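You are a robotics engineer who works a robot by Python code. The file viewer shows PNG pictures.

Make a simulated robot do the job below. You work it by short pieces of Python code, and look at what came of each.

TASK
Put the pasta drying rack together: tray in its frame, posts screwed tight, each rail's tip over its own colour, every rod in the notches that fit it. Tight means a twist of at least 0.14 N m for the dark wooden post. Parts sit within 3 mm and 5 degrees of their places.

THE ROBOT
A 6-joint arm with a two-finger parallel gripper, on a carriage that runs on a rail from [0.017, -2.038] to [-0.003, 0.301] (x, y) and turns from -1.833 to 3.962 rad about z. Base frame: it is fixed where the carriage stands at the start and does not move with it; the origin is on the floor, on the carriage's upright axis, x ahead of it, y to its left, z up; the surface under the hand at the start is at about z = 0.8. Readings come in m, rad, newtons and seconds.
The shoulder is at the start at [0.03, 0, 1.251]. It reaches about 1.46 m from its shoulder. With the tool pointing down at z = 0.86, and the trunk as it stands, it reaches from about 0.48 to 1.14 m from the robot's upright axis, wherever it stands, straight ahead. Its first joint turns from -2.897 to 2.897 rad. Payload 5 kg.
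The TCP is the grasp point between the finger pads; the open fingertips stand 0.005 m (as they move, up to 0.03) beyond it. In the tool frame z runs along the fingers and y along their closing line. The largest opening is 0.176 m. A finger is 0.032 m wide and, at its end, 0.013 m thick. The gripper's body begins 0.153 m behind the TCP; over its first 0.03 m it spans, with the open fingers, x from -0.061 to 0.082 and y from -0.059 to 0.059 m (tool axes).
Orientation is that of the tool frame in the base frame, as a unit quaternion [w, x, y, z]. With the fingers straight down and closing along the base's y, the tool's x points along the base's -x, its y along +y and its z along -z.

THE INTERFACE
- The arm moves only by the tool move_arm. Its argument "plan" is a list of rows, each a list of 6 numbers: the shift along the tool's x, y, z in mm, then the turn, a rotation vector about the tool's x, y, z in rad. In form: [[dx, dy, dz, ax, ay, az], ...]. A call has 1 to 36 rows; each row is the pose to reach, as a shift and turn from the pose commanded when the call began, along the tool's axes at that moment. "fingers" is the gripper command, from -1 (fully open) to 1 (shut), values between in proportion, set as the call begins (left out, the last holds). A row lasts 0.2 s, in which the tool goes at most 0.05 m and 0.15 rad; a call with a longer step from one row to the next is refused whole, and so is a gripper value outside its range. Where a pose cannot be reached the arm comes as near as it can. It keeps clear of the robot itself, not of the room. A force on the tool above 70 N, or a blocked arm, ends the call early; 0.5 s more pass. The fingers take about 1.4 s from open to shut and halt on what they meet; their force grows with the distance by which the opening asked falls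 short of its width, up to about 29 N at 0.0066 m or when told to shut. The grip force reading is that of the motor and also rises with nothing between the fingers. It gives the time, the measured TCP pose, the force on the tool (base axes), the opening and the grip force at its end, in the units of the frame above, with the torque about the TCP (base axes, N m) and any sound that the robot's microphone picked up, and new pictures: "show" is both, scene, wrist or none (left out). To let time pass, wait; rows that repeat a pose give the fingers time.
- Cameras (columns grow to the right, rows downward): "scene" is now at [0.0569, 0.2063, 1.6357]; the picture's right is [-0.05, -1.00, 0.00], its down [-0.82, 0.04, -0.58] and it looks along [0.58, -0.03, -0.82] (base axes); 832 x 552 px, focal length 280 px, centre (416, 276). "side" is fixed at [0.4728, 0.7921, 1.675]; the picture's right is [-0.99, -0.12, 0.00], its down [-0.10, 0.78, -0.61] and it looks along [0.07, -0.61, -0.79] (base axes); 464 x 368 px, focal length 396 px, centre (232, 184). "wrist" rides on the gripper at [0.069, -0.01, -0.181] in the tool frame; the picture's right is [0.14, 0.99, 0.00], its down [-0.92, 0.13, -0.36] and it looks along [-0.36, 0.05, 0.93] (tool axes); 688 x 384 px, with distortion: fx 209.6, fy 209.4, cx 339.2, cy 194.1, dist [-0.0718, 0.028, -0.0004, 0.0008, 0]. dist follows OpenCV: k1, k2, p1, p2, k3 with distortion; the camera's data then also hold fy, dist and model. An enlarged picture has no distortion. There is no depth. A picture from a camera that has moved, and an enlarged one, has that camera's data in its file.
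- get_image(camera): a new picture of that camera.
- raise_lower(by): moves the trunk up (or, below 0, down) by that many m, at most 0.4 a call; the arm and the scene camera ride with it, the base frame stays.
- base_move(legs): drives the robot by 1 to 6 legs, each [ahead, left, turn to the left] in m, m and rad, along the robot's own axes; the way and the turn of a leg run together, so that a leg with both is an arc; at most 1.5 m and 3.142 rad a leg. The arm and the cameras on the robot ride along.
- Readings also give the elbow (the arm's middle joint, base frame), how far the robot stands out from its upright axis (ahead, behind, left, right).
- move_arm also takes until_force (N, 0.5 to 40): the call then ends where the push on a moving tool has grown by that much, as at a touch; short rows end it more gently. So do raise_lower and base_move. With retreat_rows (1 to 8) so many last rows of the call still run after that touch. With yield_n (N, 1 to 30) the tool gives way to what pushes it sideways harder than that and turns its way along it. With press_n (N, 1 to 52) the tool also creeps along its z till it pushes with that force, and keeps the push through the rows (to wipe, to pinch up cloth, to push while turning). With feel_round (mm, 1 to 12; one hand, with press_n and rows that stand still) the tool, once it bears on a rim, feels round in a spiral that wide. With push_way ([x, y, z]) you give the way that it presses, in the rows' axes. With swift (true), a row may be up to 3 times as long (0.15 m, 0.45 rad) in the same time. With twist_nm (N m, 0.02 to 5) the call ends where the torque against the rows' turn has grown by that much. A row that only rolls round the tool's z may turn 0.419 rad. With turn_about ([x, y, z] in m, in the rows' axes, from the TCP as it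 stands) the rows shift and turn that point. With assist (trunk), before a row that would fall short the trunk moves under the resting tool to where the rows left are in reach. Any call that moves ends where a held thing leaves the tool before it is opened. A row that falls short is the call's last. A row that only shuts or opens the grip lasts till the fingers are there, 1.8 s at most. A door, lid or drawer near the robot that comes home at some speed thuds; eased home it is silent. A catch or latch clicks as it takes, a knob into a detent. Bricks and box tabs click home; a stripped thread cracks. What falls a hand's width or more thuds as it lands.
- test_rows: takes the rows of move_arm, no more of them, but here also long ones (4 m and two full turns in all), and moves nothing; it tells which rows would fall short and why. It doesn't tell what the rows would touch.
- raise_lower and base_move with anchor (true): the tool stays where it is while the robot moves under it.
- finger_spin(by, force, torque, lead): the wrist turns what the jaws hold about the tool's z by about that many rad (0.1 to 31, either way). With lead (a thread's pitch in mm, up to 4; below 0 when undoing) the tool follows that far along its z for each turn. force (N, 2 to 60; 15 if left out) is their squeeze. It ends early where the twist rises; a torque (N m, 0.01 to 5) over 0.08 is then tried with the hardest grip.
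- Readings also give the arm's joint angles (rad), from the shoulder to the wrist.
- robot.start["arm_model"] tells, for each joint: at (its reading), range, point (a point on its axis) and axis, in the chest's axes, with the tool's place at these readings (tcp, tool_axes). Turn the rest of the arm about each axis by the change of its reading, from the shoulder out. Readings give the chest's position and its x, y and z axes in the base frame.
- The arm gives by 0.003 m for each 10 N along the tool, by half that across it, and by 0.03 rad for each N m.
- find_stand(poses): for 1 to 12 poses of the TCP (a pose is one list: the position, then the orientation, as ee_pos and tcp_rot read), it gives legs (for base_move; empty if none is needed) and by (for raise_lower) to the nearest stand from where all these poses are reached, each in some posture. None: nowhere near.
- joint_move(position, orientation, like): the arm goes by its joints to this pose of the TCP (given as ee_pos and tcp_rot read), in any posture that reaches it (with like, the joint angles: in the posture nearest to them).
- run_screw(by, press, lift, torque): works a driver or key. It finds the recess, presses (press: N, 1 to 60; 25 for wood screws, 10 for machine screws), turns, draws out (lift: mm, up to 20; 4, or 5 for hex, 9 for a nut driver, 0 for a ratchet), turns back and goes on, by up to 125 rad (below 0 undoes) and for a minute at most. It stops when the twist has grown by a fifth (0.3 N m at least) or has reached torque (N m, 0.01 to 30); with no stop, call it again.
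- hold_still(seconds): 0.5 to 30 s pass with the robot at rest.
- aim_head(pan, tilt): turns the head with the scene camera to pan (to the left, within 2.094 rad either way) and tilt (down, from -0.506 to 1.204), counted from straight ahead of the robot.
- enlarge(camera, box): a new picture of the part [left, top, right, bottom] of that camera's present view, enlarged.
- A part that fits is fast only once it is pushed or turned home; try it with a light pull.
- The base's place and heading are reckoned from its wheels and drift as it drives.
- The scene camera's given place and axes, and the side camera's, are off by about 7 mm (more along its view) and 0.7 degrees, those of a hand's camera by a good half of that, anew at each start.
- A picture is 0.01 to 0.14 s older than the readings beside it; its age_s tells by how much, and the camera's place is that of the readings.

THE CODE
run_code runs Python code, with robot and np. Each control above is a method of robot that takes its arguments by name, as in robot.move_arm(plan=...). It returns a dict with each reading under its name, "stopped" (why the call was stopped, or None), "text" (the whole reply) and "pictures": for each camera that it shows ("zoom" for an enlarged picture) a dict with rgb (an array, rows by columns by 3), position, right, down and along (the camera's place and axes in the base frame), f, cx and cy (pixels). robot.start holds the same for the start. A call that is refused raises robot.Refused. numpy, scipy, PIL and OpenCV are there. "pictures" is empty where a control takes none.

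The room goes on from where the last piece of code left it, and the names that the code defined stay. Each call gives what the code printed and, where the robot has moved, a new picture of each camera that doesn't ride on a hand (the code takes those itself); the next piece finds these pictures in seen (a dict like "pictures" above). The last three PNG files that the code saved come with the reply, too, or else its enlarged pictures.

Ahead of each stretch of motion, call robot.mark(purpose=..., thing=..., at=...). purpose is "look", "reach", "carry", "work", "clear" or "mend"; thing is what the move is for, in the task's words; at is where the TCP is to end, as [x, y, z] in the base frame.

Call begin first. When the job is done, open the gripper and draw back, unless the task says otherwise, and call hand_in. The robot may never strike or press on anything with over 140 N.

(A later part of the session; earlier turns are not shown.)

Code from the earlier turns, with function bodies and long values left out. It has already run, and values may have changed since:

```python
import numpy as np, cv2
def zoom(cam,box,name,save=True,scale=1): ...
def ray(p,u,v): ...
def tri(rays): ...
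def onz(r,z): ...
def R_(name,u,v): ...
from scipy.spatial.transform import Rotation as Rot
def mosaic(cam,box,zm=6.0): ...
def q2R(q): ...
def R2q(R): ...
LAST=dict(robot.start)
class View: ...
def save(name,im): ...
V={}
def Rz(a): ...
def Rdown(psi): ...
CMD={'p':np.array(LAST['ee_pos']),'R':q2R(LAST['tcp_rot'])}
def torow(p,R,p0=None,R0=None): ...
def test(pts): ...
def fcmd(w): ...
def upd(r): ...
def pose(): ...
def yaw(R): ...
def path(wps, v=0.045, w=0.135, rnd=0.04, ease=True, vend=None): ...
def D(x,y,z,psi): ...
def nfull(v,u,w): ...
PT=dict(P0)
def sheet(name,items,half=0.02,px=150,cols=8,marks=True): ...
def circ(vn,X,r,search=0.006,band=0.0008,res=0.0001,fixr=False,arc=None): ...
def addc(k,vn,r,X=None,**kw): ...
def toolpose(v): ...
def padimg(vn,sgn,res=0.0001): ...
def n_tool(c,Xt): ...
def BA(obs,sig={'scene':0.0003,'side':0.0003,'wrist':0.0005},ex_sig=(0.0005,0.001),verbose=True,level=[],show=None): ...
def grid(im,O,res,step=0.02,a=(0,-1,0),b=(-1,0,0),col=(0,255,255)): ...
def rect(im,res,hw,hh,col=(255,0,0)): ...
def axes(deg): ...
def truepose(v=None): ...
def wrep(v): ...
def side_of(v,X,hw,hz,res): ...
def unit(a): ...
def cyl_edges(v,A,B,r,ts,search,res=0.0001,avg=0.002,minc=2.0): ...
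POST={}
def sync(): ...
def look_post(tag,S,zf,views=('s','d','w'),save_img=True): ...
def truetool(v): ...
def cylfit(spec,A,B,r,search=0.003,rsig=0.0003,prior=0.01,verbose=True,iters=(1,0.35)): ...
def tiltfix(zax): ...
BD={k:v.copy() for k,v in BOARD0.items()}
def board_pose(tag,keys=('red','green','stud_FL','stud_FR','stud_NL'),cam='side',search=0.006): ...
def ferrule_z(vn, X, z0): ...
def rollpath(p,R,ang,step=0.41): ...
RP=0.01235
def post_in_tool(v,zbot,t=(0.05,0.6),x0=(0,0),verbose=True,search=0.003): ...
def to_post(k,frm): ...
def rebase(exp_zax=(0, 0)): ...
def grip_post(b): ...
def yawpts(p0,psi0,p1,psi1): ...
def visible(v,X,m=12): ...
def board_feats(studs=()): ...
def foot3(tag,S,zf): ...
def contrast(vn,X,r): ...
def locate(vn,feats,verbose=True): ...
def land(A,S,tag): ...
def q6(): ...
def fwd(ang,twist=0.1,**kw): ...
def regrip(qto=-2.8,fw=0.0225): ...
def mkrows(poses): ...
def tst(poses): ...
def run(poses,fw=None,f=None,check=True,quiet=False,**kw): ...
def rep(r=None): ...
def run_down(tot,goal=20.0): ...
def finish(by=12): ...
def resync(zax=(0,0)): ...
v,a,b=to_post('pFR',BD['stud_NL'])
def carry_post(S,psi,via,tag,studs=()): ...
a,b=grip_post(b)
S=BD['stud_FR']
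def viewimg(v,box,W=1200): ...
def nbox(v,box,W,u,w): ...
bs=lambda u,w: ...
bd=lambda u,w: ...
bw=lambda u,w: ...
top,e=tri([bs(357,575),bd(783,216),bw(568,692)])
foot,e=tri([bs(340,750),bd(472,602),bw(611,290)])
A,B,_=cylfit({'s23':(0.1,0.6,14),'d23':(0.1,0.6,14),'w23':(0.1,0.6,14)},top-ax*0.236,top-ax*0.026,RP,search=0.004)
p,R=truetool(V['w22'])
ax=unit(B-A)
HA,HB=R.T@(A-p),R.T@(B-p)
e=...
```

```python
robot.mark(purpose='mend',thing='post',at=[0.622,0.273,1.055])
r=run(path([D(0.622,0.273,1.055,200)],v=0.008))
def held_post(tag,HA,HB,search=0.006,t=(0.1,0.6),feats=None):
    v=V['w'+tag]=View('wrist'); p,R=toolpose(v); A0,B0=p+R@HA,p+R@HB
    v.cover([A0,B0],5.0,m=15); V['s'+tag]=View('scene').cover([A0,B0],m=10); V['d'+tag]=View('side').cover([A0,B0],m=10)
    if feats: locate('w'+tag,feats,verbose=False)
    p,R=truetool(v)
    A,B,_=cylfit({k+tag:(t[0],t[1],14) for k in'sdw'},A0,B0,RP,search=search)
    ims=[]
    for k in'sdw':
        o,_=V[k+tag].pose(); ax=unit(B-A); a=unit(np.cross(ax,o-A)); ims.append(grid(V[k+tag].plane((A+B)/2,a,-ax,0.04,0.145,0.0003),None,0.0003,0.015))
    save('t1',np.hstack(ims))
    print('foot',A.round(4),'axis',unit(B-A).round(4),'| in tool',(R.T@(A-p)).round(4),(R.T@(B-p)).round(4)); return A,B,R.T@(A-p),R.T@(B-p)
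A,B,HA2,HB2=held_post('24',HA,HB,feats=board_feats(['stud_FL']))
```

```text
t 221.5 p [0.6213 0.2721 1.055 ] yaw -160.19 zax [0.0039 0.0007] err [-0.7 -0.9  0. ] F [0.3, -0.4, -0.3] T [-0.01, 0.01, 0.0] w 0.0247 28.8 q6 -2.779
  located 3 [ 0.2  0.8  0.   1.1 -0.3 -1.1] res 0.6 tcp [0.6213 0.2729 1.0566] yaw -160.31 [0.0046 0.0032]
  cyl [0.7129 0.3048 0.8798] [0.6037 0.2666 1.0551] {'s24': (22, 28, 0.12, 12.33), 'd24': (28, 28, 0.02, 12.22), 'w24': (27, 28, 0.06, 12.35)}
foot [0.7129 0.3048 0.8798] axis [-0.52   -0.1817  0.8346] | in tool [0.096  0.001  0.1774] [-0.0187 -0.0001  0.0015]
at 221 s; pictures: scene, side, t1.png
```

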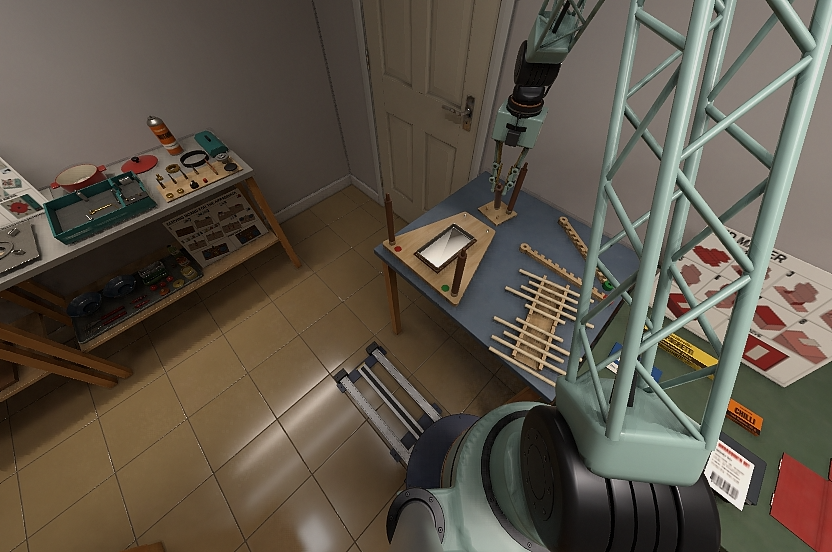

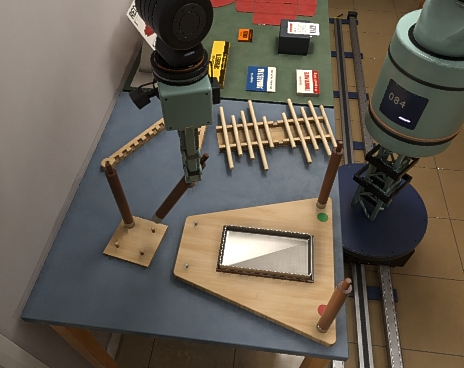

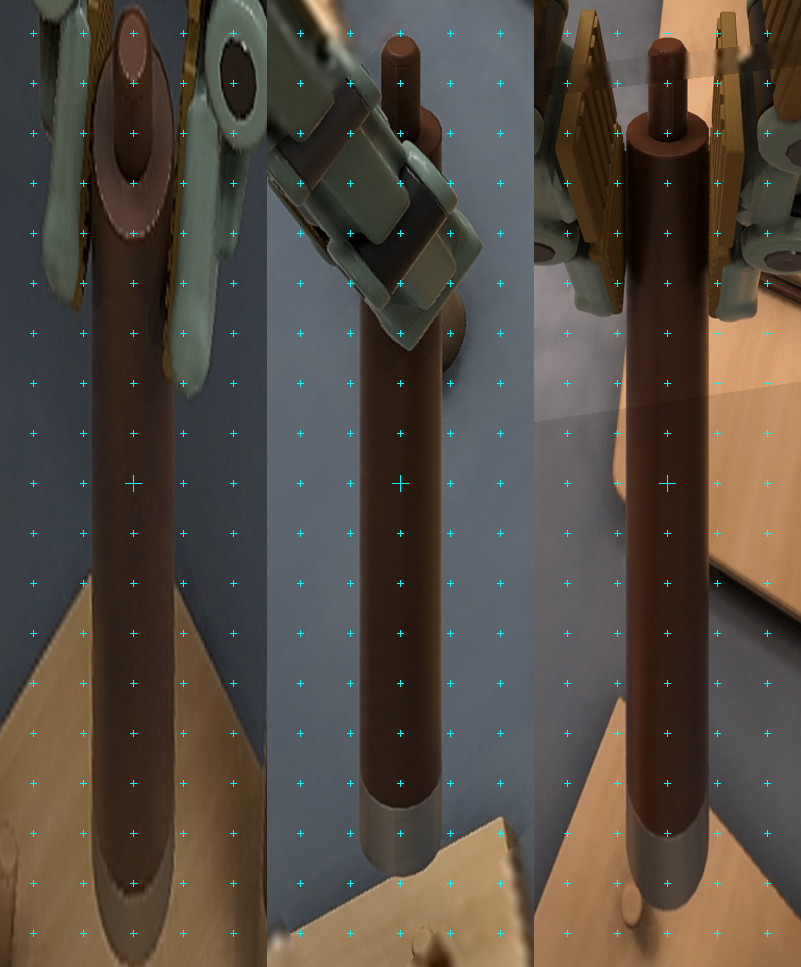

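```python
def pose_for_post(HA,HB,foot,R0):
    d=R0@unit(HA-HB); k=np.cross(d,[0,0,-1]); R=Rot.from_rotvec(unit(k)*np.arcsin(np.linalg.norm(k))).as_matrix()@R0
    return np.asarray(foot)-R@HA,R
HA,HB=(HA+HA2)/2,(HB+HB2)/2
S=BD['stud_FR']
tp=pose_for_post(HA,HB,[S[0],S[1],0.847],CMD['R']); print(tp[0],tp[1][:,2])
robot.mark(purpose='mend',thing='post',at=[float(x) for x in tp[0]])
ps=path([tp],v=0.01,w=0.06); print(len(ps),min((p+R@HA)[2] for p,R in ps))
r=run(ps); print(LAST['joint angles'])
A,B,HA2,HB2=held_post('25',HA,HB,feats=board_feats(['stud_FL']))
print('foot off stud mm',((A-S)[:2]*1000).round(2),'tilt',((B-A)[:2]/0.21).round(4),'ferrule',ferrule_z('d25',A.copy(),0.8675)-0.0206)
save('t2',np.hstack([grid(side_of(V[k],S+[0,0,0.02],0.04,0.06,0.0002)[0],None,0.0002,0.01) for k in('s25','d25','w25')]))
```

```text
[0.64319024 0.2788518  1.04818995] [-0.5152021  -0.18163252 -0.83760159]
12 0.8469502901558197
t 224.3 p [0.6425 0.2764 1.0496] yaw -159.66 zax [-0.5116 -0.1786] err [-0.7 -2.5  1.4] F [0.1, 0.1, -0.8] T [0.05, -0.01, -0.02] w 0.0247 28.1 q6 -2.92
[0.22, 0.995, 0.0, 1.201, 0.159, 1.499, -2.92]
  located 2 [ 0.9  1.4 -0.1  1.4 -0.9 -1.4] res 0.3 tcp [0.644  0.2783 1.0501] yaw -159.77 [-0.5106 -0.1761]
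  cyl [0.6297 0.274  0.8492] [0.6282 0.2728 1.0592] {'s25': (17, 28, 0.09, 12.15), 'd25': (26, 28, 0.02, 12.27), 'w25': (28, 28, 0.04, 12.34)}
foot [0.6297 0.274  0.8492] axis [-0.0069 -0.006   1.    ] | in tool [0.0959 0.001  0.1772] [-0.019  -0.0002  0.0014]
foot off stud mm [1.9  0.73] tilt [-0.0069 -0.006 ] ferrule 0.8483
at 224 s; pictures: scene, side, t1.png, t2.png
```

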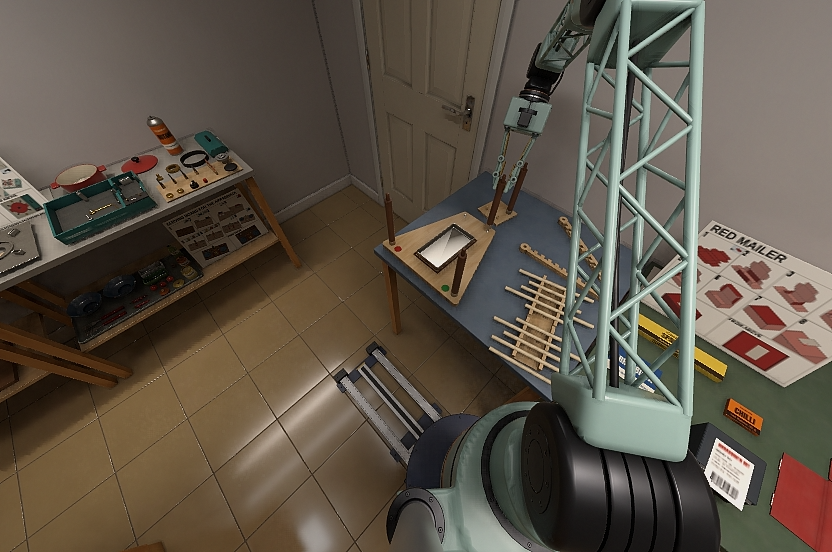

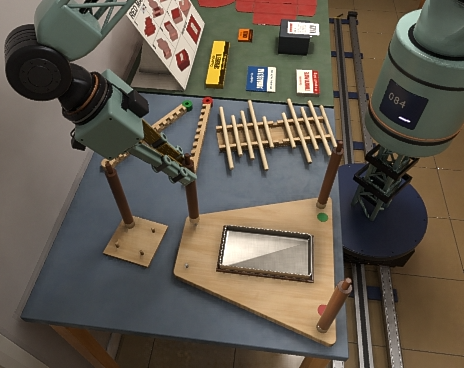

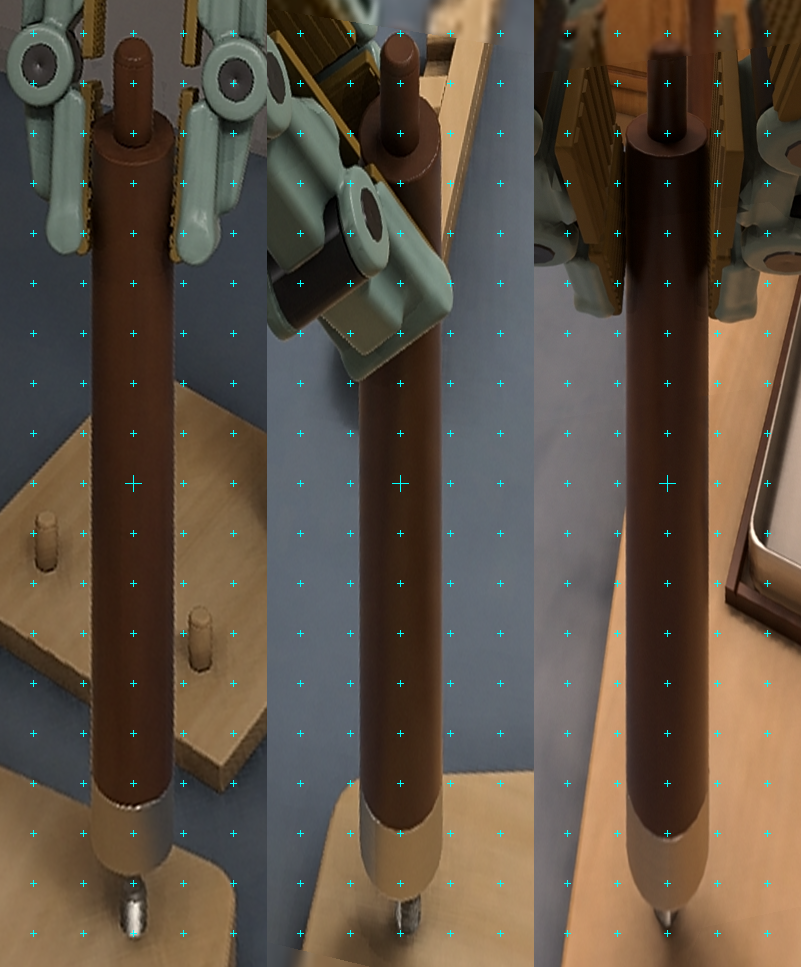

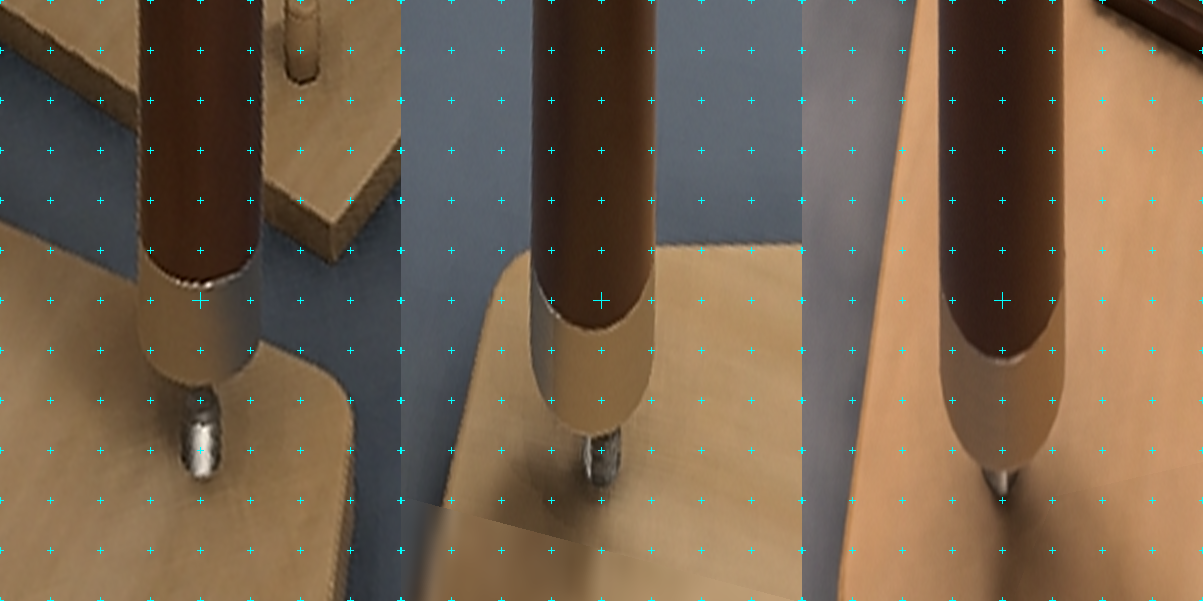

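```python
p=CMD['p']-np.r_[(A-S)[:2],0]; Rc=CMD['R']
robot.mark(purpose='carry',thing='post',at=[float(p[0]),float(p[1]),float(p[2]-0.02)])
r=run([(p-[0,0,dz],Rc) for dz in(0.004,0.007,0.0095,0.012,0.0145,0.017,0.0195,0.022,0.0245)],until_force=4); CMD['R']=Rc; CMD['p'][:2]=p[:2]
A,B,HA2,HB2=held_post('26',HA,HB,feats=board_feats(['stud_FL']))
print('foot off stud mm',((A-S)[:2]*1000).round(2),'tilt',((B-A)[:2]/0.21).round(4),'ferrule',ferrule_z('d26',A.copy(),0.850))
save('t1',np.hstack([grid(side_of(V[k],S+[0,0,0.02],0.04,0.06,0.0002)[0],None,0.0002,0.01) for k in('s26','d26','w26')]))
```

```text
t 226.5 p [0.6404 0.2771 1.0283] yaw -159.75 zax [-0.5076 -0.1819] err [0. 0. 0.] F [0.8, 0.5, -2.8] T [-0.11, -0.06, 0.0] w 0.0247 28.7 q6 -2.922
   > stopped in row 9: the force on the tool changed by as much as was asked; the commanded pose now lies on the row's line, as far along as the tool got
  located 1 [ 0.5  0.6 -0.5  0.5 -1.8 -1.4] res 0.6 tcp [0.641  0.2782 1.0295] yaw -159.96 [-0.5078 -0.1775]
  cyl [0.6277 0.2735 0.8289] [0.6274 0.2736 1.039 ] {'s26': (13, 28, 0.45, 11.8), 'd26': (27, 28, 0.02, 12.26), 'w26': (28, 28, 0.02, 12.23)}
foot [0.6277 0.2735 0.8289] axis [-0.0014  0.0005  1.    ] | in tool [0.0959 0.0012 0.1767] [-0.0172 -0.0003 -0.0003]
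foot off stud mm [-0.09  0.16] tilt [-0.0014  0.0005] ferrule 0.8498
at 227 s; pictures: scene, side, t1.png
```

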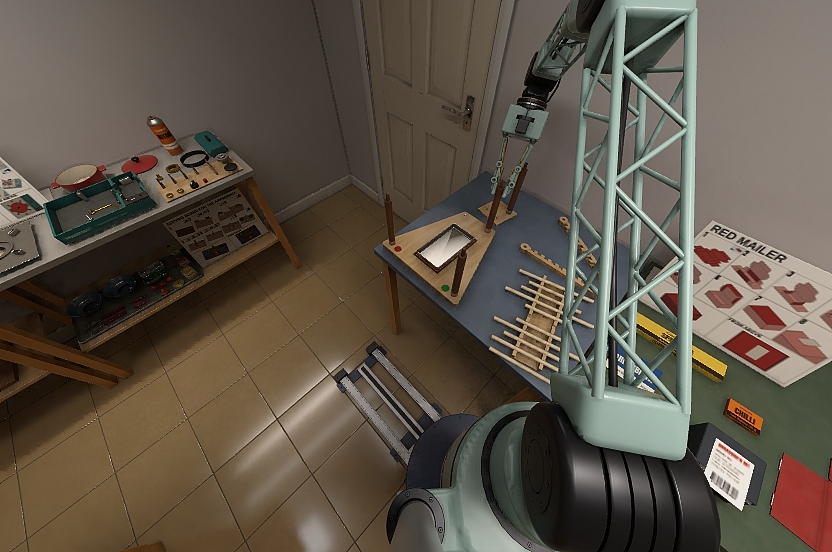

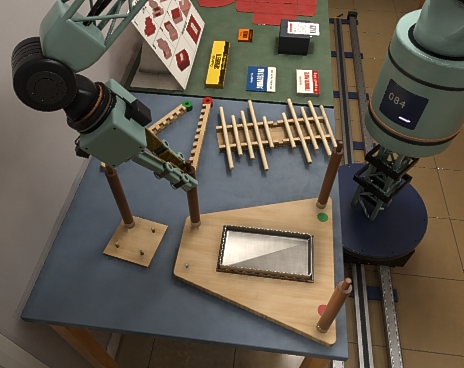

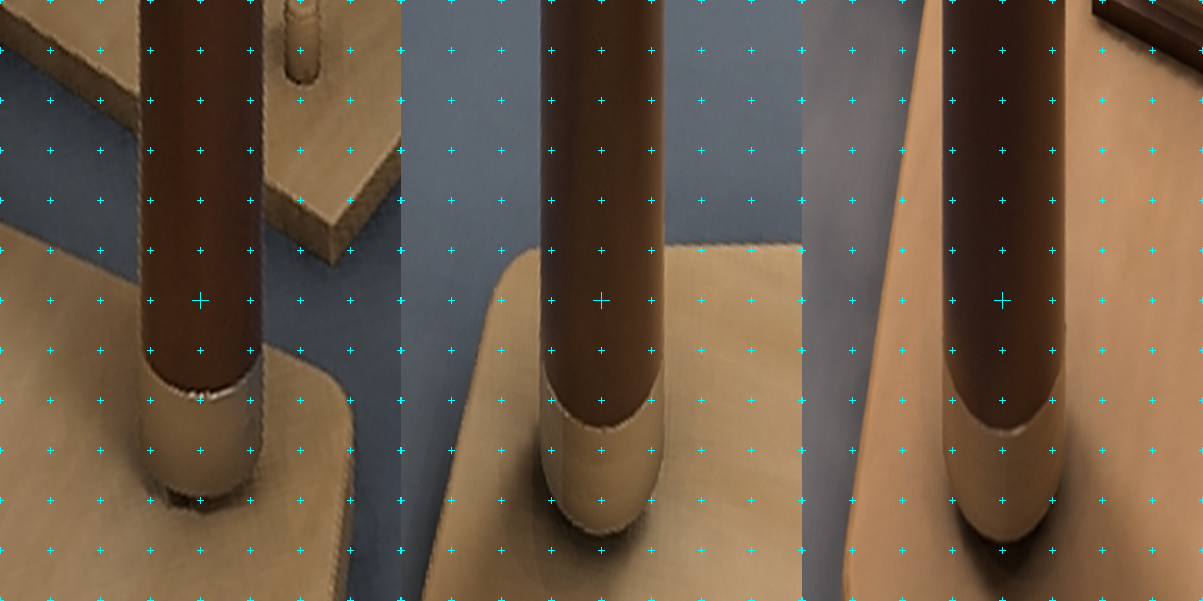

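```python
robot.mark(purpose='mend',thing='post',at=[float(S[0]),float(S[1]),0.985])
run([(CMD['p'],CMD['R'])],fw=0.044)
CMD['p'][2]=1.0285
run(path([D(S[0],S[1],0.985,200)],v=0.02,w=0.1))
v=V['w27']=View('wrist').add([290,120,400,240],6.0); wrep(v); locate('w27',board_feats(['stud_FL'])+[('eye',PT[k]) for k in('rTail','gTail')],verbose=False)
a,b=post_in_tool(v,0.156,t=(0.1,0.9))
p,R=truetool(v); tip=p+R[:,2]*0.025; print('tips off the post',((tip-S)[:2]*1000).round(1))
```

```text
t 227.3 p [0.6405 0.2769 1.0298] yaw -159.75 zax [-0.5076 -0.1819] err [-0.8 -1.2  1.5] F [-0.2, -0.6, -0.1] T [-0.01, 0.02, -0.02] w 0.0442 0.0 q6 -2.92
   > mean force: [0.55, 0.12, -1.59]
t 229.4 p [0.6269 0.2738 0.9853] yaw -160.08 zax [0.0032 0.0046] err [-0.9  0.5  0.3] F [0.3, -1.1, -0.8] T [-0.04, -0.05, 0.0] w 0.0442 0.0 q6 -2.786
cam-based tcp [0.6275 0.273  0.9865] yaw -160.26 zax [0.0026 0.0041] err [-0.3 -0.3  1.5] [ 0.0041 -0.0025 -0.0045]
  located 5 [-0.5  1.3  0.1  0.2 -1.   1.7] res 0.7 tcp [0.6272 0.2742 0.9865] yaw -160.16 [0.0035 0.0043]
  post in tool: foot [ -0.1   1.6 156. ] shoulder [  0.9   1.2 -54. ]
tips off the post [-0.4  1. ]
at 229 s; pictures: scene, side, 664_zoom.png, 665_zoom.png, 666_zoom.png
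```

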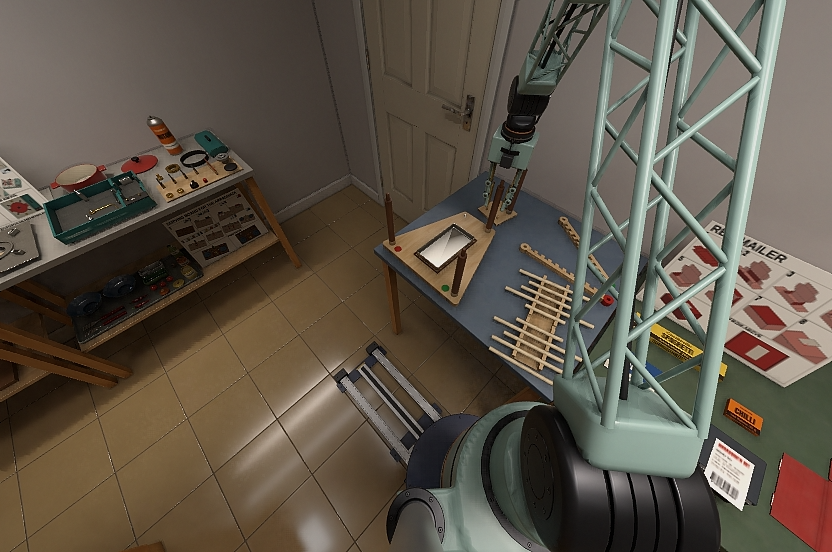

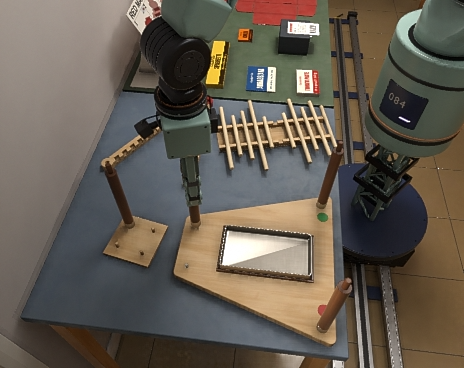

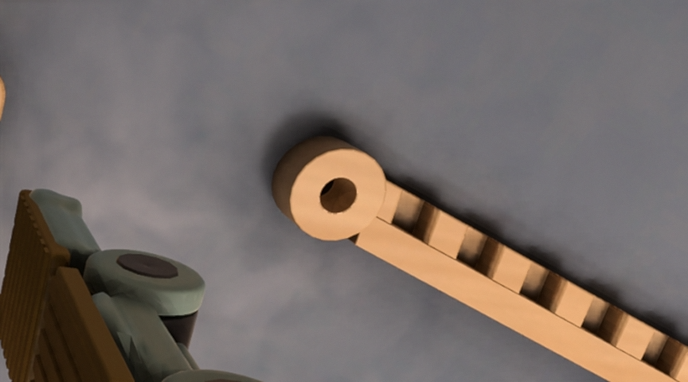

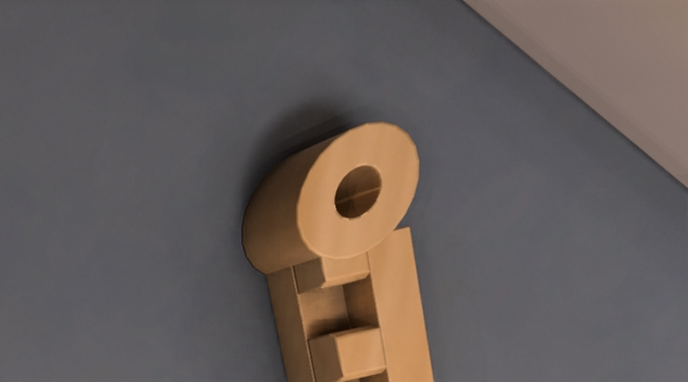

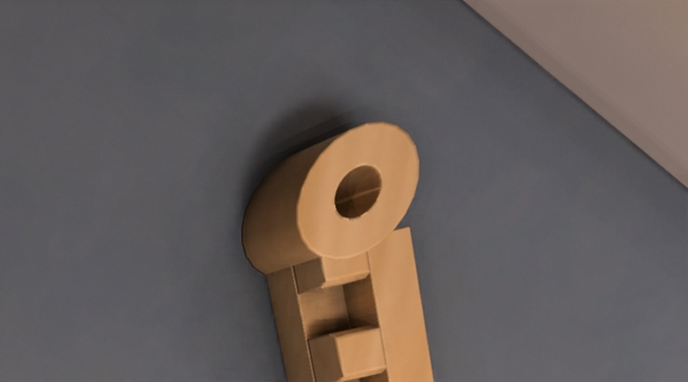

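```python
robot.mark(purpose='work',thing='post',at=[float(S[0]),float(S[1]),0.981])
import io, contextlib
def quiet(fn,*a,**k):
    b=io.StringIO()
    try:
        with contextlib.redirect_stdout(b): out=fn(*a,**k)
    except Exception: print(b.getvalue()[-1500:]); raise
    for l in b.getvalue().split('\n'):
        if l.startswith('turned') or ('>' in l and 'mean force' not in l): print(l)
    return out
run([(CMD['p']+[0.0005,-0.001,0],CMD['R'])]*3,fw=0.0225)
tot,st=fwd(2.85-q6()); print(tot,st)
if not st: tot,st=quiet(run_down,tot,20.5)
rep()
r=finish()
board_pose('28',keys=('red','green','stud_FL')); V['b28'].cover([BD['stud_FR']]); print('ferrule',ferrule_z('b28',BD['stud_FR'].copy(),0.845))
save('t1',grid(side_of(V['b28'],BD['stud_FR'],0.04,0.05,0.0002)[0],None,0.0002,0.01))
```

```text
t 230.1 p [0.6275 0.2725 0.9853] yaw -160.08 zax [0.0049 0.0069] err [-0.8  0.2  0.3] F [-1.0, -0.3, -0.3] T [-0.04, 0.0, 0.03] w 0.0248 8.5 q6 -2.789
   > mean force: [0.04, 0.29, -0.01]
t 234.2 p [0.6269 0.2726 0.9834] yaw -123.54 zax [0.0034 0.0064] err [-1.4  0.3 -0.5] F [-3.8, 1.7, -0.8] T [0.02, 0.06, 0.03] w 0.0248 7.6 q6 2.85
5.639 None
turned 11.29 None
turned 16.95 None
turned 20.51 None
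t 260.9 p [0.6272 0.2719 0.9812] yaw -2.52 zax [0.006  0.0019] err [-1.1 -0.4  0.3] F [-0.2, -0.1, 0.3] T [-0.06, 0.03, 0.04] w 0.0248 7.9 q6 0.75
t 284.3 p [0.627  0.2719 0.9804] yaw -33.97 zax [0.0069 0.0021] err [-1.3 -0.4 -0.5] F [-0.2, 0.8, 0.2] T [0.0, 0.03, 0.01] w 0.038 0.0 q6 1.302
   > mean force: [-0.02, -0.07, 0.22]
   > fingers rolled: 4.259
   > strokes: 4
   > stopped: the twist at the wrist rose to the torque asked for
board turned -0.66 deg {'red': [-0.01, -0.04], 'green': [-0.02, 0.03], 'stud_FL': [0.03, 0.01]}
  red [0.3125 0.4545 0.824 ] [0.5 2.5]
  green [0.3115 0.2105 0.824 ] [-2.4  2.5]
  stud_FL [0.6282 0.3896 0.8357] [-0.3 -1.2]
  stud_FR [0.6278 0.2729 0.8357] [-1.6 -1.2]
  stud_NL [0.3166 0.4912 0.8358] [0.9 2.4]
  stud_NR [0.3154 0.1739 0.8357] [-2.8  2.4]
ferrule 0.8443999999999999
at 284 s; pictures: scene, side, t1.png
```

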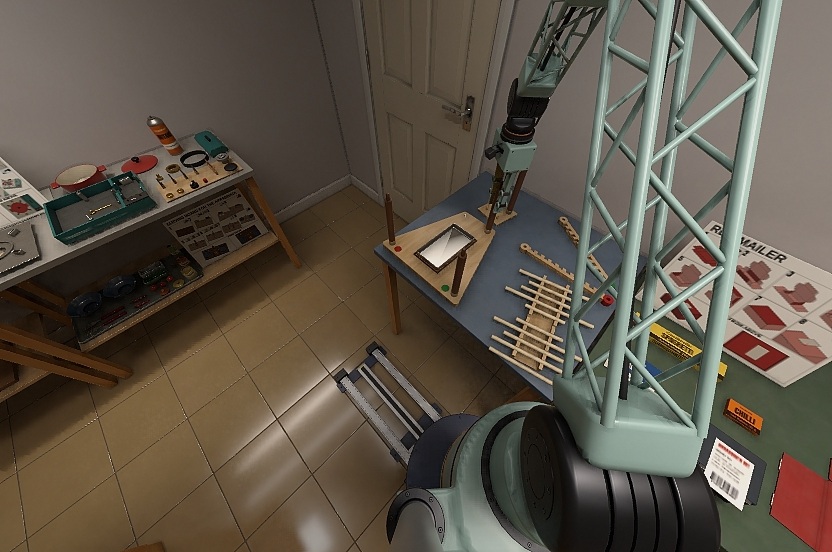

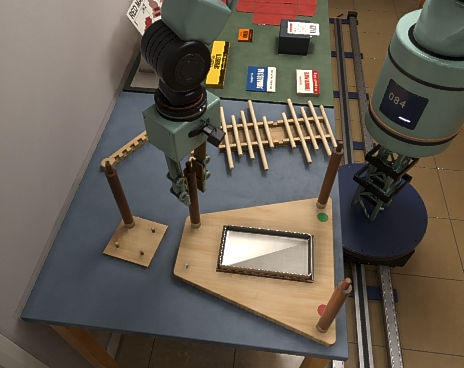

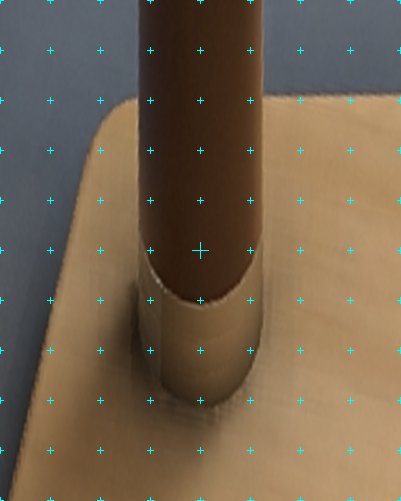

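```python
resync((0.003,0.001))
c=np.array([0.7967,0.285])
V['d29']=View('side').cover([[*c,0.81],[*c,1.04]],m=8)
A,B,_=cylfit({'s25':(0.1,0.9,14),'s23':(0.1,0.7,14),'d29':(0.1,0.9,14),'w23':(0.1,0.5,14)},[*c,0.8085],[*c,1.0185],RP,search=0.003); POST['p4']=(A,B)
v,a,b=to_post('p4',BD['stud_FR'])
V['w29']=v; locate('w29',board_feats(['stud_FL'])+[('eye',PT[k]) for k in('rTail','gTail')],verbose=False)
V['s29']=View('scene').cover([[*c,0.81],[*c,1.04]],m=8); V['d29']=View('side').cover([[*c,0.81],[*c,1.04]],m=8)
A,B,_=cylfit({'s29':(0.1,0.9,14),'d29':(0.1,0.9,14),'w29':(0.2,0.9,14)},A,B,RP,search=0.003)
p,R=truetool(v); print('in tool',(R.T@(A-p)*1000).round(1),(R.T@(B-p)*1000).round(1))
save('w',cv2.resize(v.full['rgb'],None,fx=2,fy=2,interpolation=cv2.INTER_CUBIC))
```

```text
cmd [0.6279 0.2724 0.9812] [0.003 0.001]
  cyl [0.7974 0.2857 0.8085] [0.797  0.2859 1.0185] {'s25': (27, 27, 0.04, 12.16), 's23': (26, 28, 0.03, 12.16), 'd29': (28, 28, 0.02, 12.29), 'w23': (26, 28, 0.06, 12.34)}
16 every row is in reach
t 288.0 p [0.7941 0.2848 1.0346] yaw 34.69 zax [0.0038 0.0012] err [-3.1 -1.  -0.4] F [-0.1, 0.2, 0.5] T [0.01, 0.02, 0.0] w 0.046 0.1 q6 -0.012
cam-based tcp [0.797  0.286  1.0357] yaw 34.79 zax [0.0034 0.0029] err [-0.3  0.2  0.7] [ 0.0029 -0.0034 -0.0037]
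  post in tool: foot [ -1.4   0.  226.5] shoulder [ 0.6 -0.  16.5]
  located 3 [-0.2 -0.3  0.1 -0.3  0.  -0.9] res 0.8 tcp [0.7968 0.2856 1.0358] yaw 34.74 [0.0033 0.0026]
  cyl [0.7974 0.2857 0.8085] [0.7971 0.2858 1.0185] {'s29': (28, 28, 0.05, 12.16), 'd29': (22, 24, 0.02, 12.3), 'w29': (24, 27, 0.05, 12.1)}
in tool [  0.4  -0.3 227.3] [-0.3  0.  17.3]
at 288 s; pictures: scene, side, w.png
```

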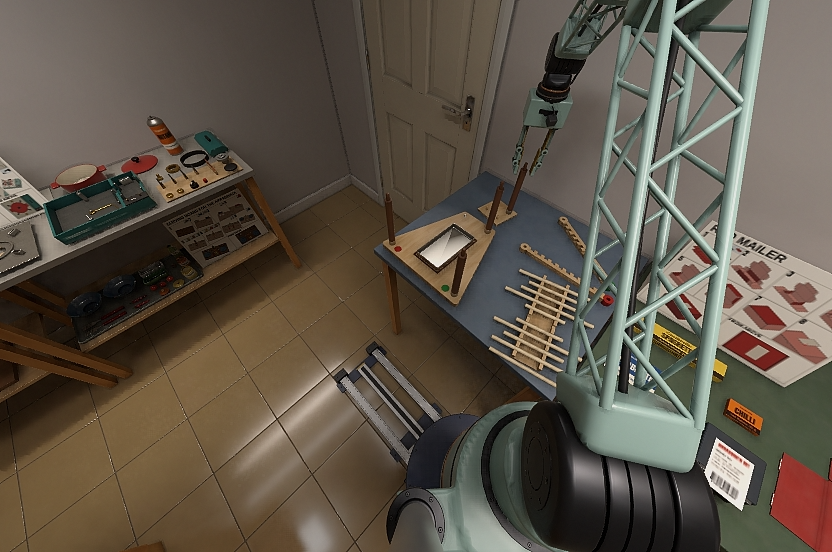

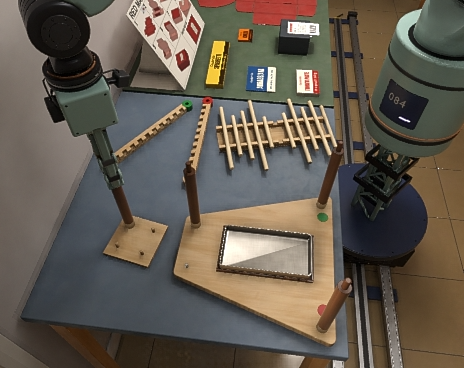

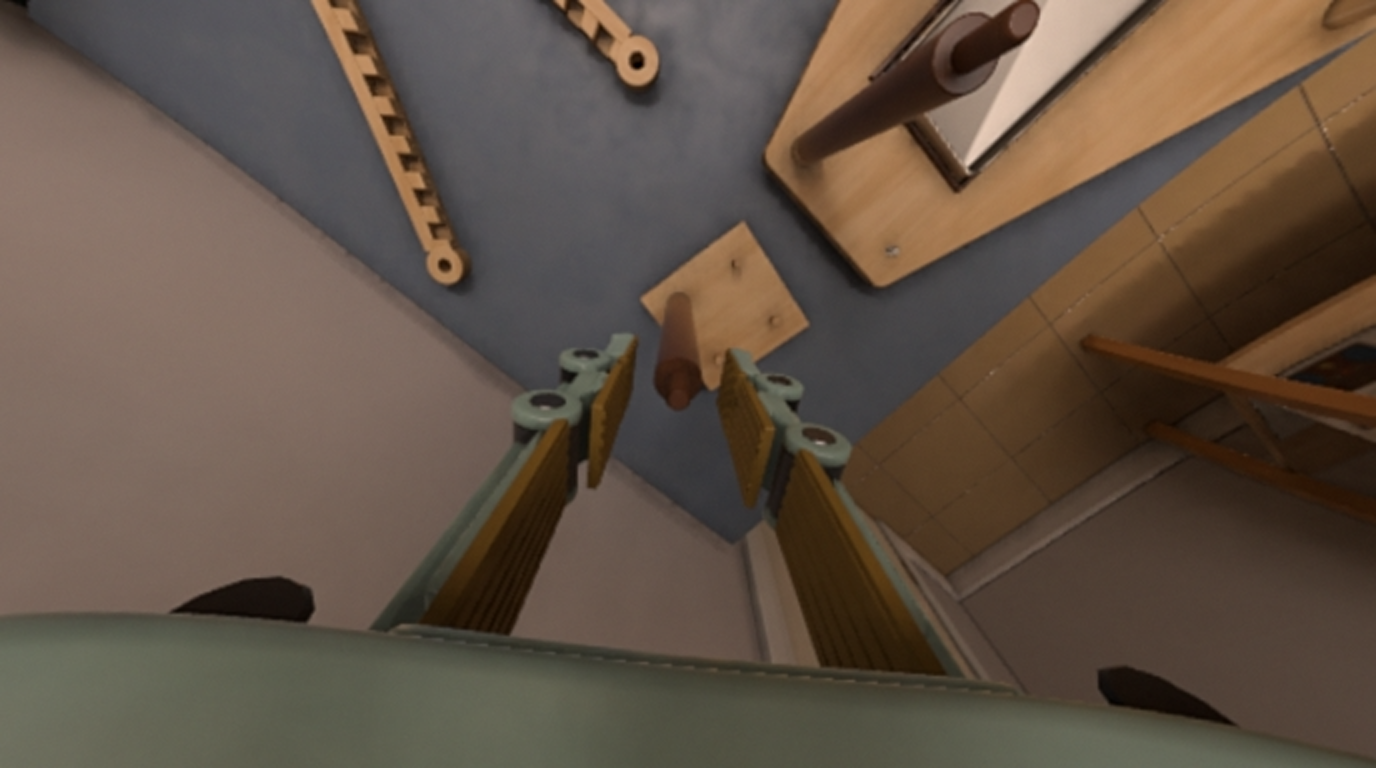

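```python
p=CMD['p'].copy()
run(path([D(p[0],p[1],0.965,35)],v=0.03),fw=0.032)
run([(CMD['p'],CMD['R'])]*2,fw=0.0222)
FE=lambda:board_feats(['stud_FL'])+[('eye',PT[k]) for k in('rTail','gTail')]
A,B,HA,HB=held_post('30',np.array([0,0,0.157]),np.array([0,0,-0.053]),search=0.004,t=(0.1,0.55),feats=FE())
```

```text
t 289.3 p [0.7966 0.2844 0.9643] yaw 34.69 zax [0.0038 0.0012] err [-0.6 -1.4 -0.7] F [-0.6, -0.4, -0.6] T [-0.01, 0.03, 0.01] w 0.0322 0.1 q6 -0.014
t 290.3 p [0.7965 0.2844 0.9646] yaw 34.69 zax [0.0038 0.0012] err [-0.7 -1.4 -0.4] F [0.1, 0.1, -0.6] T [0.01, 0.01, -0.02] w 0.0248 8.2 q6 -0.014
   > mean force: [-0.28, 0.04, 0.23]
  located 2 [0.  0.4 0.3 0.5 0.  0.1] res 0.2 tcp [0.7972 0.2848 0.9661] yaw 34.72 [0.0042 0.002 ]
  cyl [0.7974 0.2856 0.8087] [0.7981 0.2845 1.0187] {'s30': (27, 28, 0.03, 12.15), 'd30': (23, 25, 0.01, 12.3), 'w30': (21, 28, 0.19, 12.31)}
foot [0.7974 0.2856 0.8087] axis [ 0.0033 -0.0054  1.    ] | in tool [0.0001 0.0006 0.1574] [-0.0008 -0.0008 -0.0526]
at 290 s; pictures: scene, side, t1.png
```

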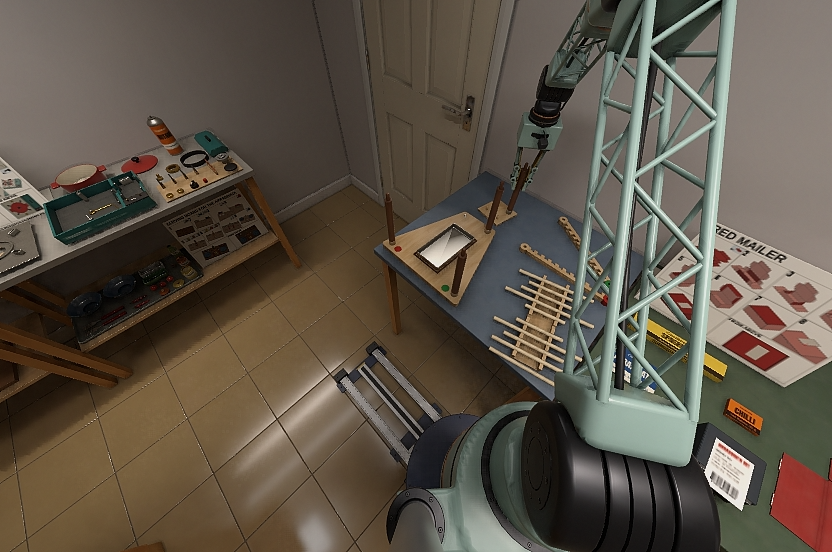

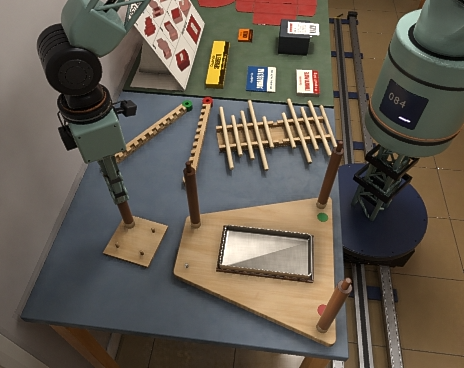

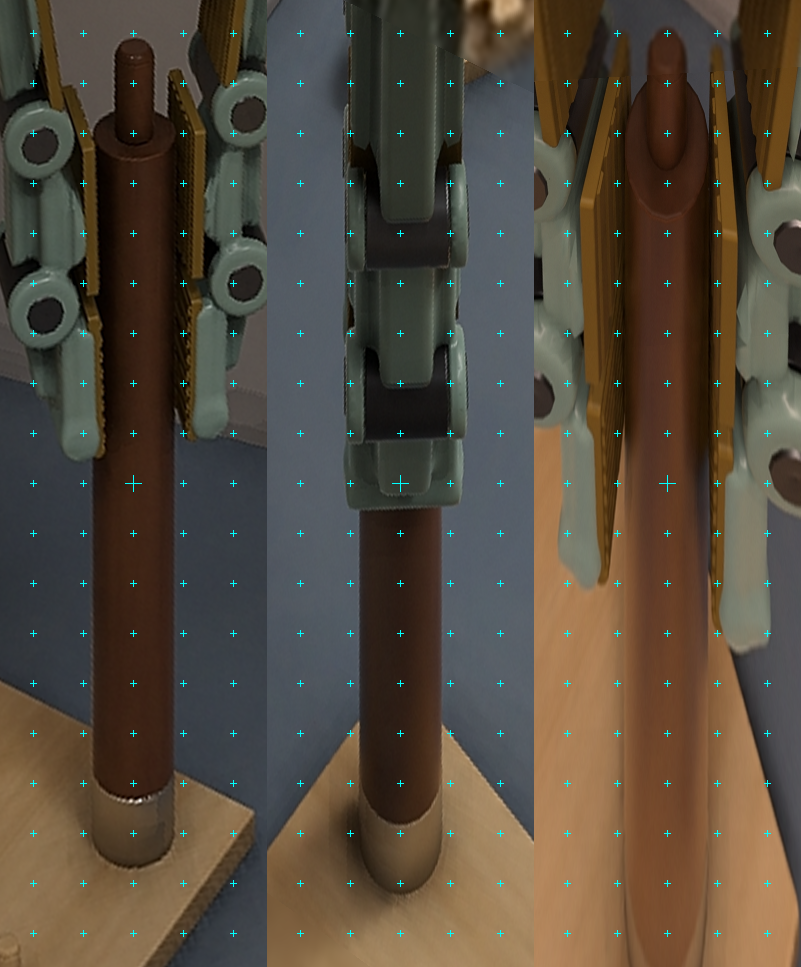

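```python
S=BD['stud_FL']
robot.mark(purpose='carry',thing='post',at=[float(S[0]),float(S[1]),0.985])
p=CMD['p']+[0,0.0004,0]
run([D(p[0],p[1],0.965+dz,35) for dz in(0.0015,0.004,0.007,0.0105,0.014,0.018,0.023,0.028)])
V['d31']=View('side').cover([[0.77,0.33,0.81],[0.80,0.285,0.88]],m=25)
save('t1',np.hstack([side_of(V[k],[0.7974,0.2857,0.82],0.11,0.11,0.0004)[0] for k in('d23','d31')]))
```

```text
t 292.3 p [0.7968 0.2858 0.994 ] yaw 34.69 zax [0.0038 0.0012] err [-0.4 -0.4  1. ] F [0.3, -0.4, 0.1] T [-0.05, -0.02, 0.01] w 0.0248 8.6 q6 -0.012
at 292 s; pictures: scene, side, t1.png
```

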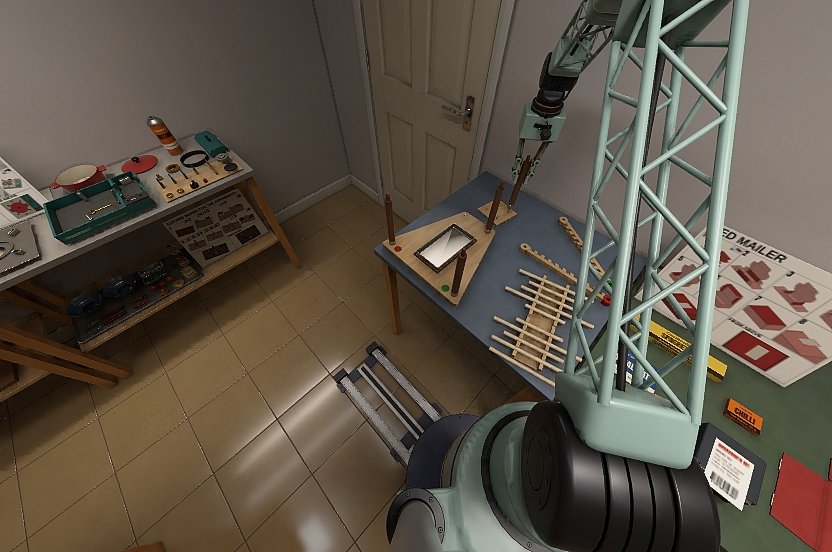

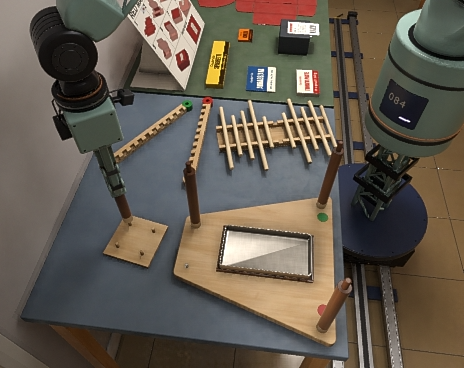

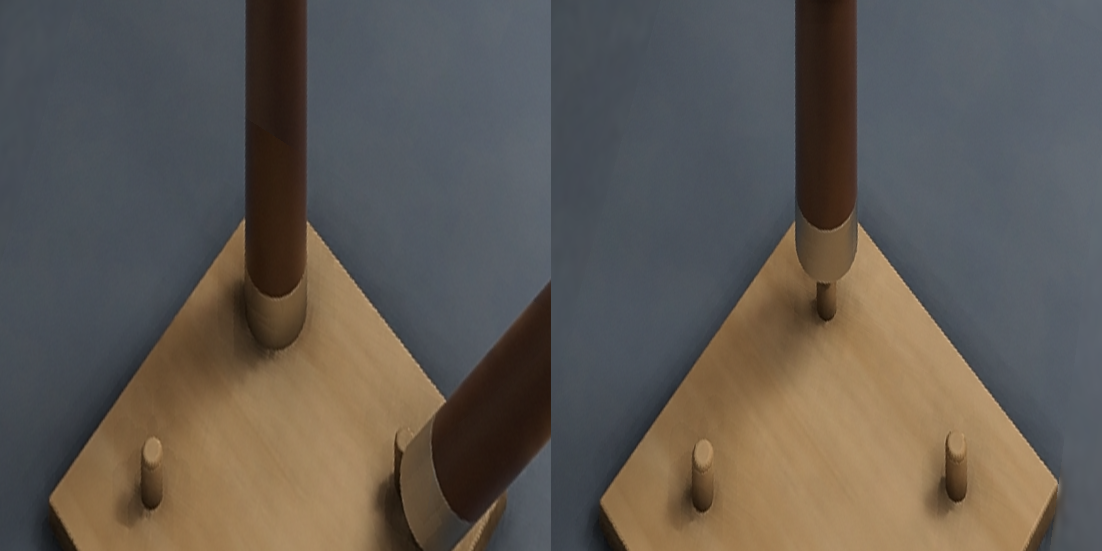

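```python
p=CMD['p'].copy()
ps=path([D(p[0]-0.004,p[1]+0.004,1.022,42)]+yawpts([p[0]-0.004,p[1]+0.004,1.022],42,[0.715,0.362,1.024],124)+yawpts([0.715,0.362,1.024],124,[S[0],S[1],1.02],206)+[D(S[0],S[1],0.999,206)],w=0.148,rnd=0.012)
print(len(ps)); run(ps,f=1.0)
A,B,HA,HB=held_post('32',HA,HB,search=0.004,t=(0.1,0.55),feats=board_feats()+[('eye',PT[k]) for k in('rTail','gTail','rEye')])
print('foot off stud mm',((A-S)[:2]*1000).round(2),'tilt',((B-A)[:2]/0.21).round(4))
save('t1',np.hstack([grid(side_of(V[k],S+[0,0,0.02],0.04,0.06,0.0002)[0],None,0.0002,0.01) for k in('s32','d32')]))
```

```text
23
t 297.3 p [0.6269 0.3891 0.9999] yaw -154.35 zax [ 0.0009 -0.0039] err [-1.3 -0.5  0.9] F [-0.4, 0.2, -1.1] T [0.0, -0.06, 0.01] w 0.0248 26.7 q6 -2.78
  located 4 [ 0.6  1.7  0.6  0.8  0.5 -0.3] res 1.0 tcp [0.6282 0.3902 0.9999] yaw -154.38 [ 0.002  -0.0034]
  cyl [0.6293 0.3901 0.8418] [0.6278 0.3902 1.0518] {'s32': (27, 27, 0.02, 12.07), 'd32': (19, 22, 0.03, 12.43), 'w32': (28, 28, 0.03, 12.28)}
foot [0.6293 0.3901 0.8418] axis [-0.0073  0.0004  1.    ] | in tool [ 0.0009 -0.0001  0.158 ] [-0.0004  0.     -0.052 ]
foot off stud mm [1.14 0.55] tilt [-0.0073  0.0004]
at 297 s; pictures: scene, side, t1.png
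```

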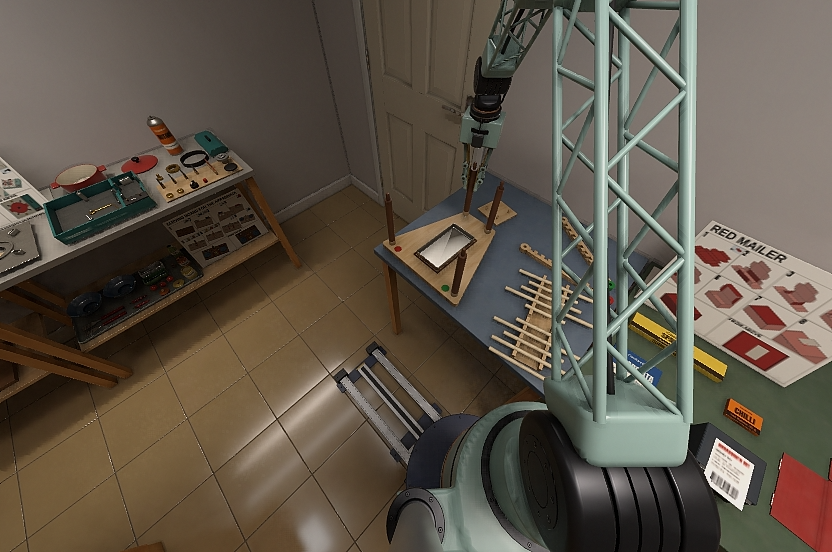

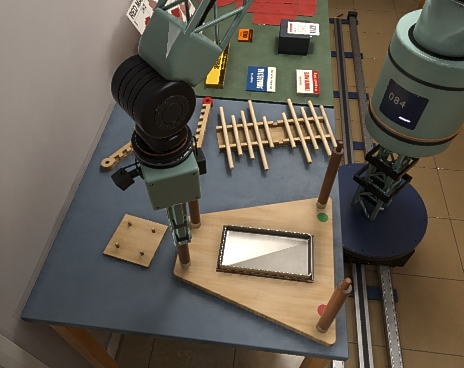

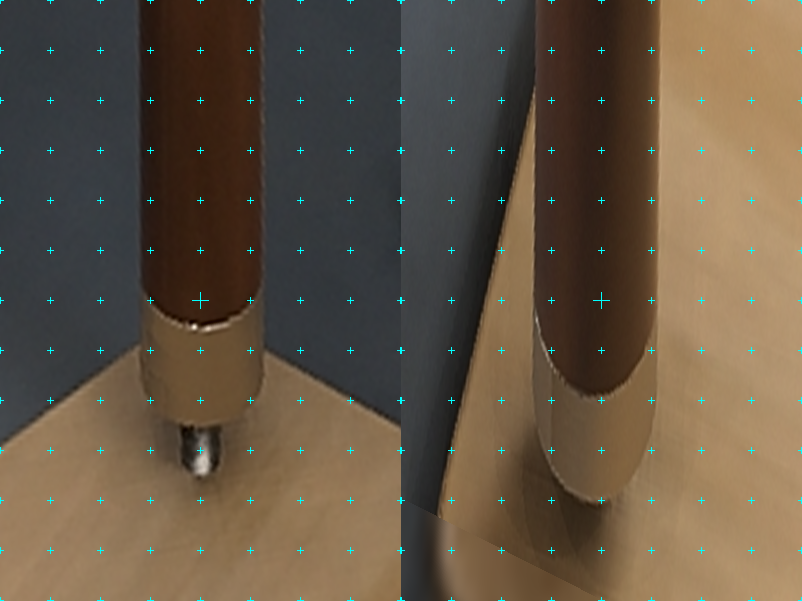

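```python
p=CMD['p']-np.r_[(A-S)[:2]*0.8,0]; Rc=CMD['R']
r=run([(np.array([p[0],p[1],z]),Rc) for z in(0.997,0.9945,0.992,0.9895,0.987,0.9845,0.982,0.9795)],until_force=4); CMD['R']=Rc; CMD['p'][:2]=p[:2]
A,B,HA,HB=held_post('33',HA,HB,search=0.004,t=(0.1,0.55),feats=board_feats()+[('eye',PT[k]) for k in('rTail','gTail','rEye')])
print('foot off stud mm',((A-S)[:2]*1000).round(2),'tilt',((B-A)[:2]/0.21).round(4),'ferrule',ferrule_z('d33',A.copy(),0.850),ferrule_z('s33',A.copy(),0.850))
save('t1',np.hstack([grid(side_of(V[k],S+[0,0,0.02],0.04,0.06,0.0002)[0],None,0.0002,0.01) for k in('s33','d33')]))
```

```text
t 299.1 p [0.6278 0.3882 0.9874] yaw -154.46 zax [ 0.0009 -0.0039] err [0. 0. 0.] F [0.5, -1.1, -2.4] T [0.0, -0.02, -0.03] w 0.0248 26.7 q6 -2.78
   > stopped in row 7: the force on the tool changed by as much as was asked; the commanded pose now lies on the row's line, as far along as the tool got
  located 4 [-0.4  0.6  1.3 -0.3  1.1  0.1] res 0.5 tcp [0.6285 0.3897 0.9883] yaw -154.45 [ 0.001  -0.0029]
  cyl [0.6282 0.3895 0.8289] [0.6283 0.3896 1.039 ] {'s33': (27, 27, 0.04, 12.07), 'd33': (20, 25, 0.02, 12.38), 'w33': (27, 28, 0.05, 12.35)}
foot [0.6282 0.3895 0.8289] axis [0.0002 0.0004 1.    ] | in tool [-0.0003 -0.0004  0.1594] [-0.0003  0.0002 -0.0507]
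foot off stud mm [ 0.01 -0.08] tilt [0.0002 0.0004] ferrule 0.8492999999999999 0.8492999999999999
at 299 s; pictures: scene, side, t1.png
```

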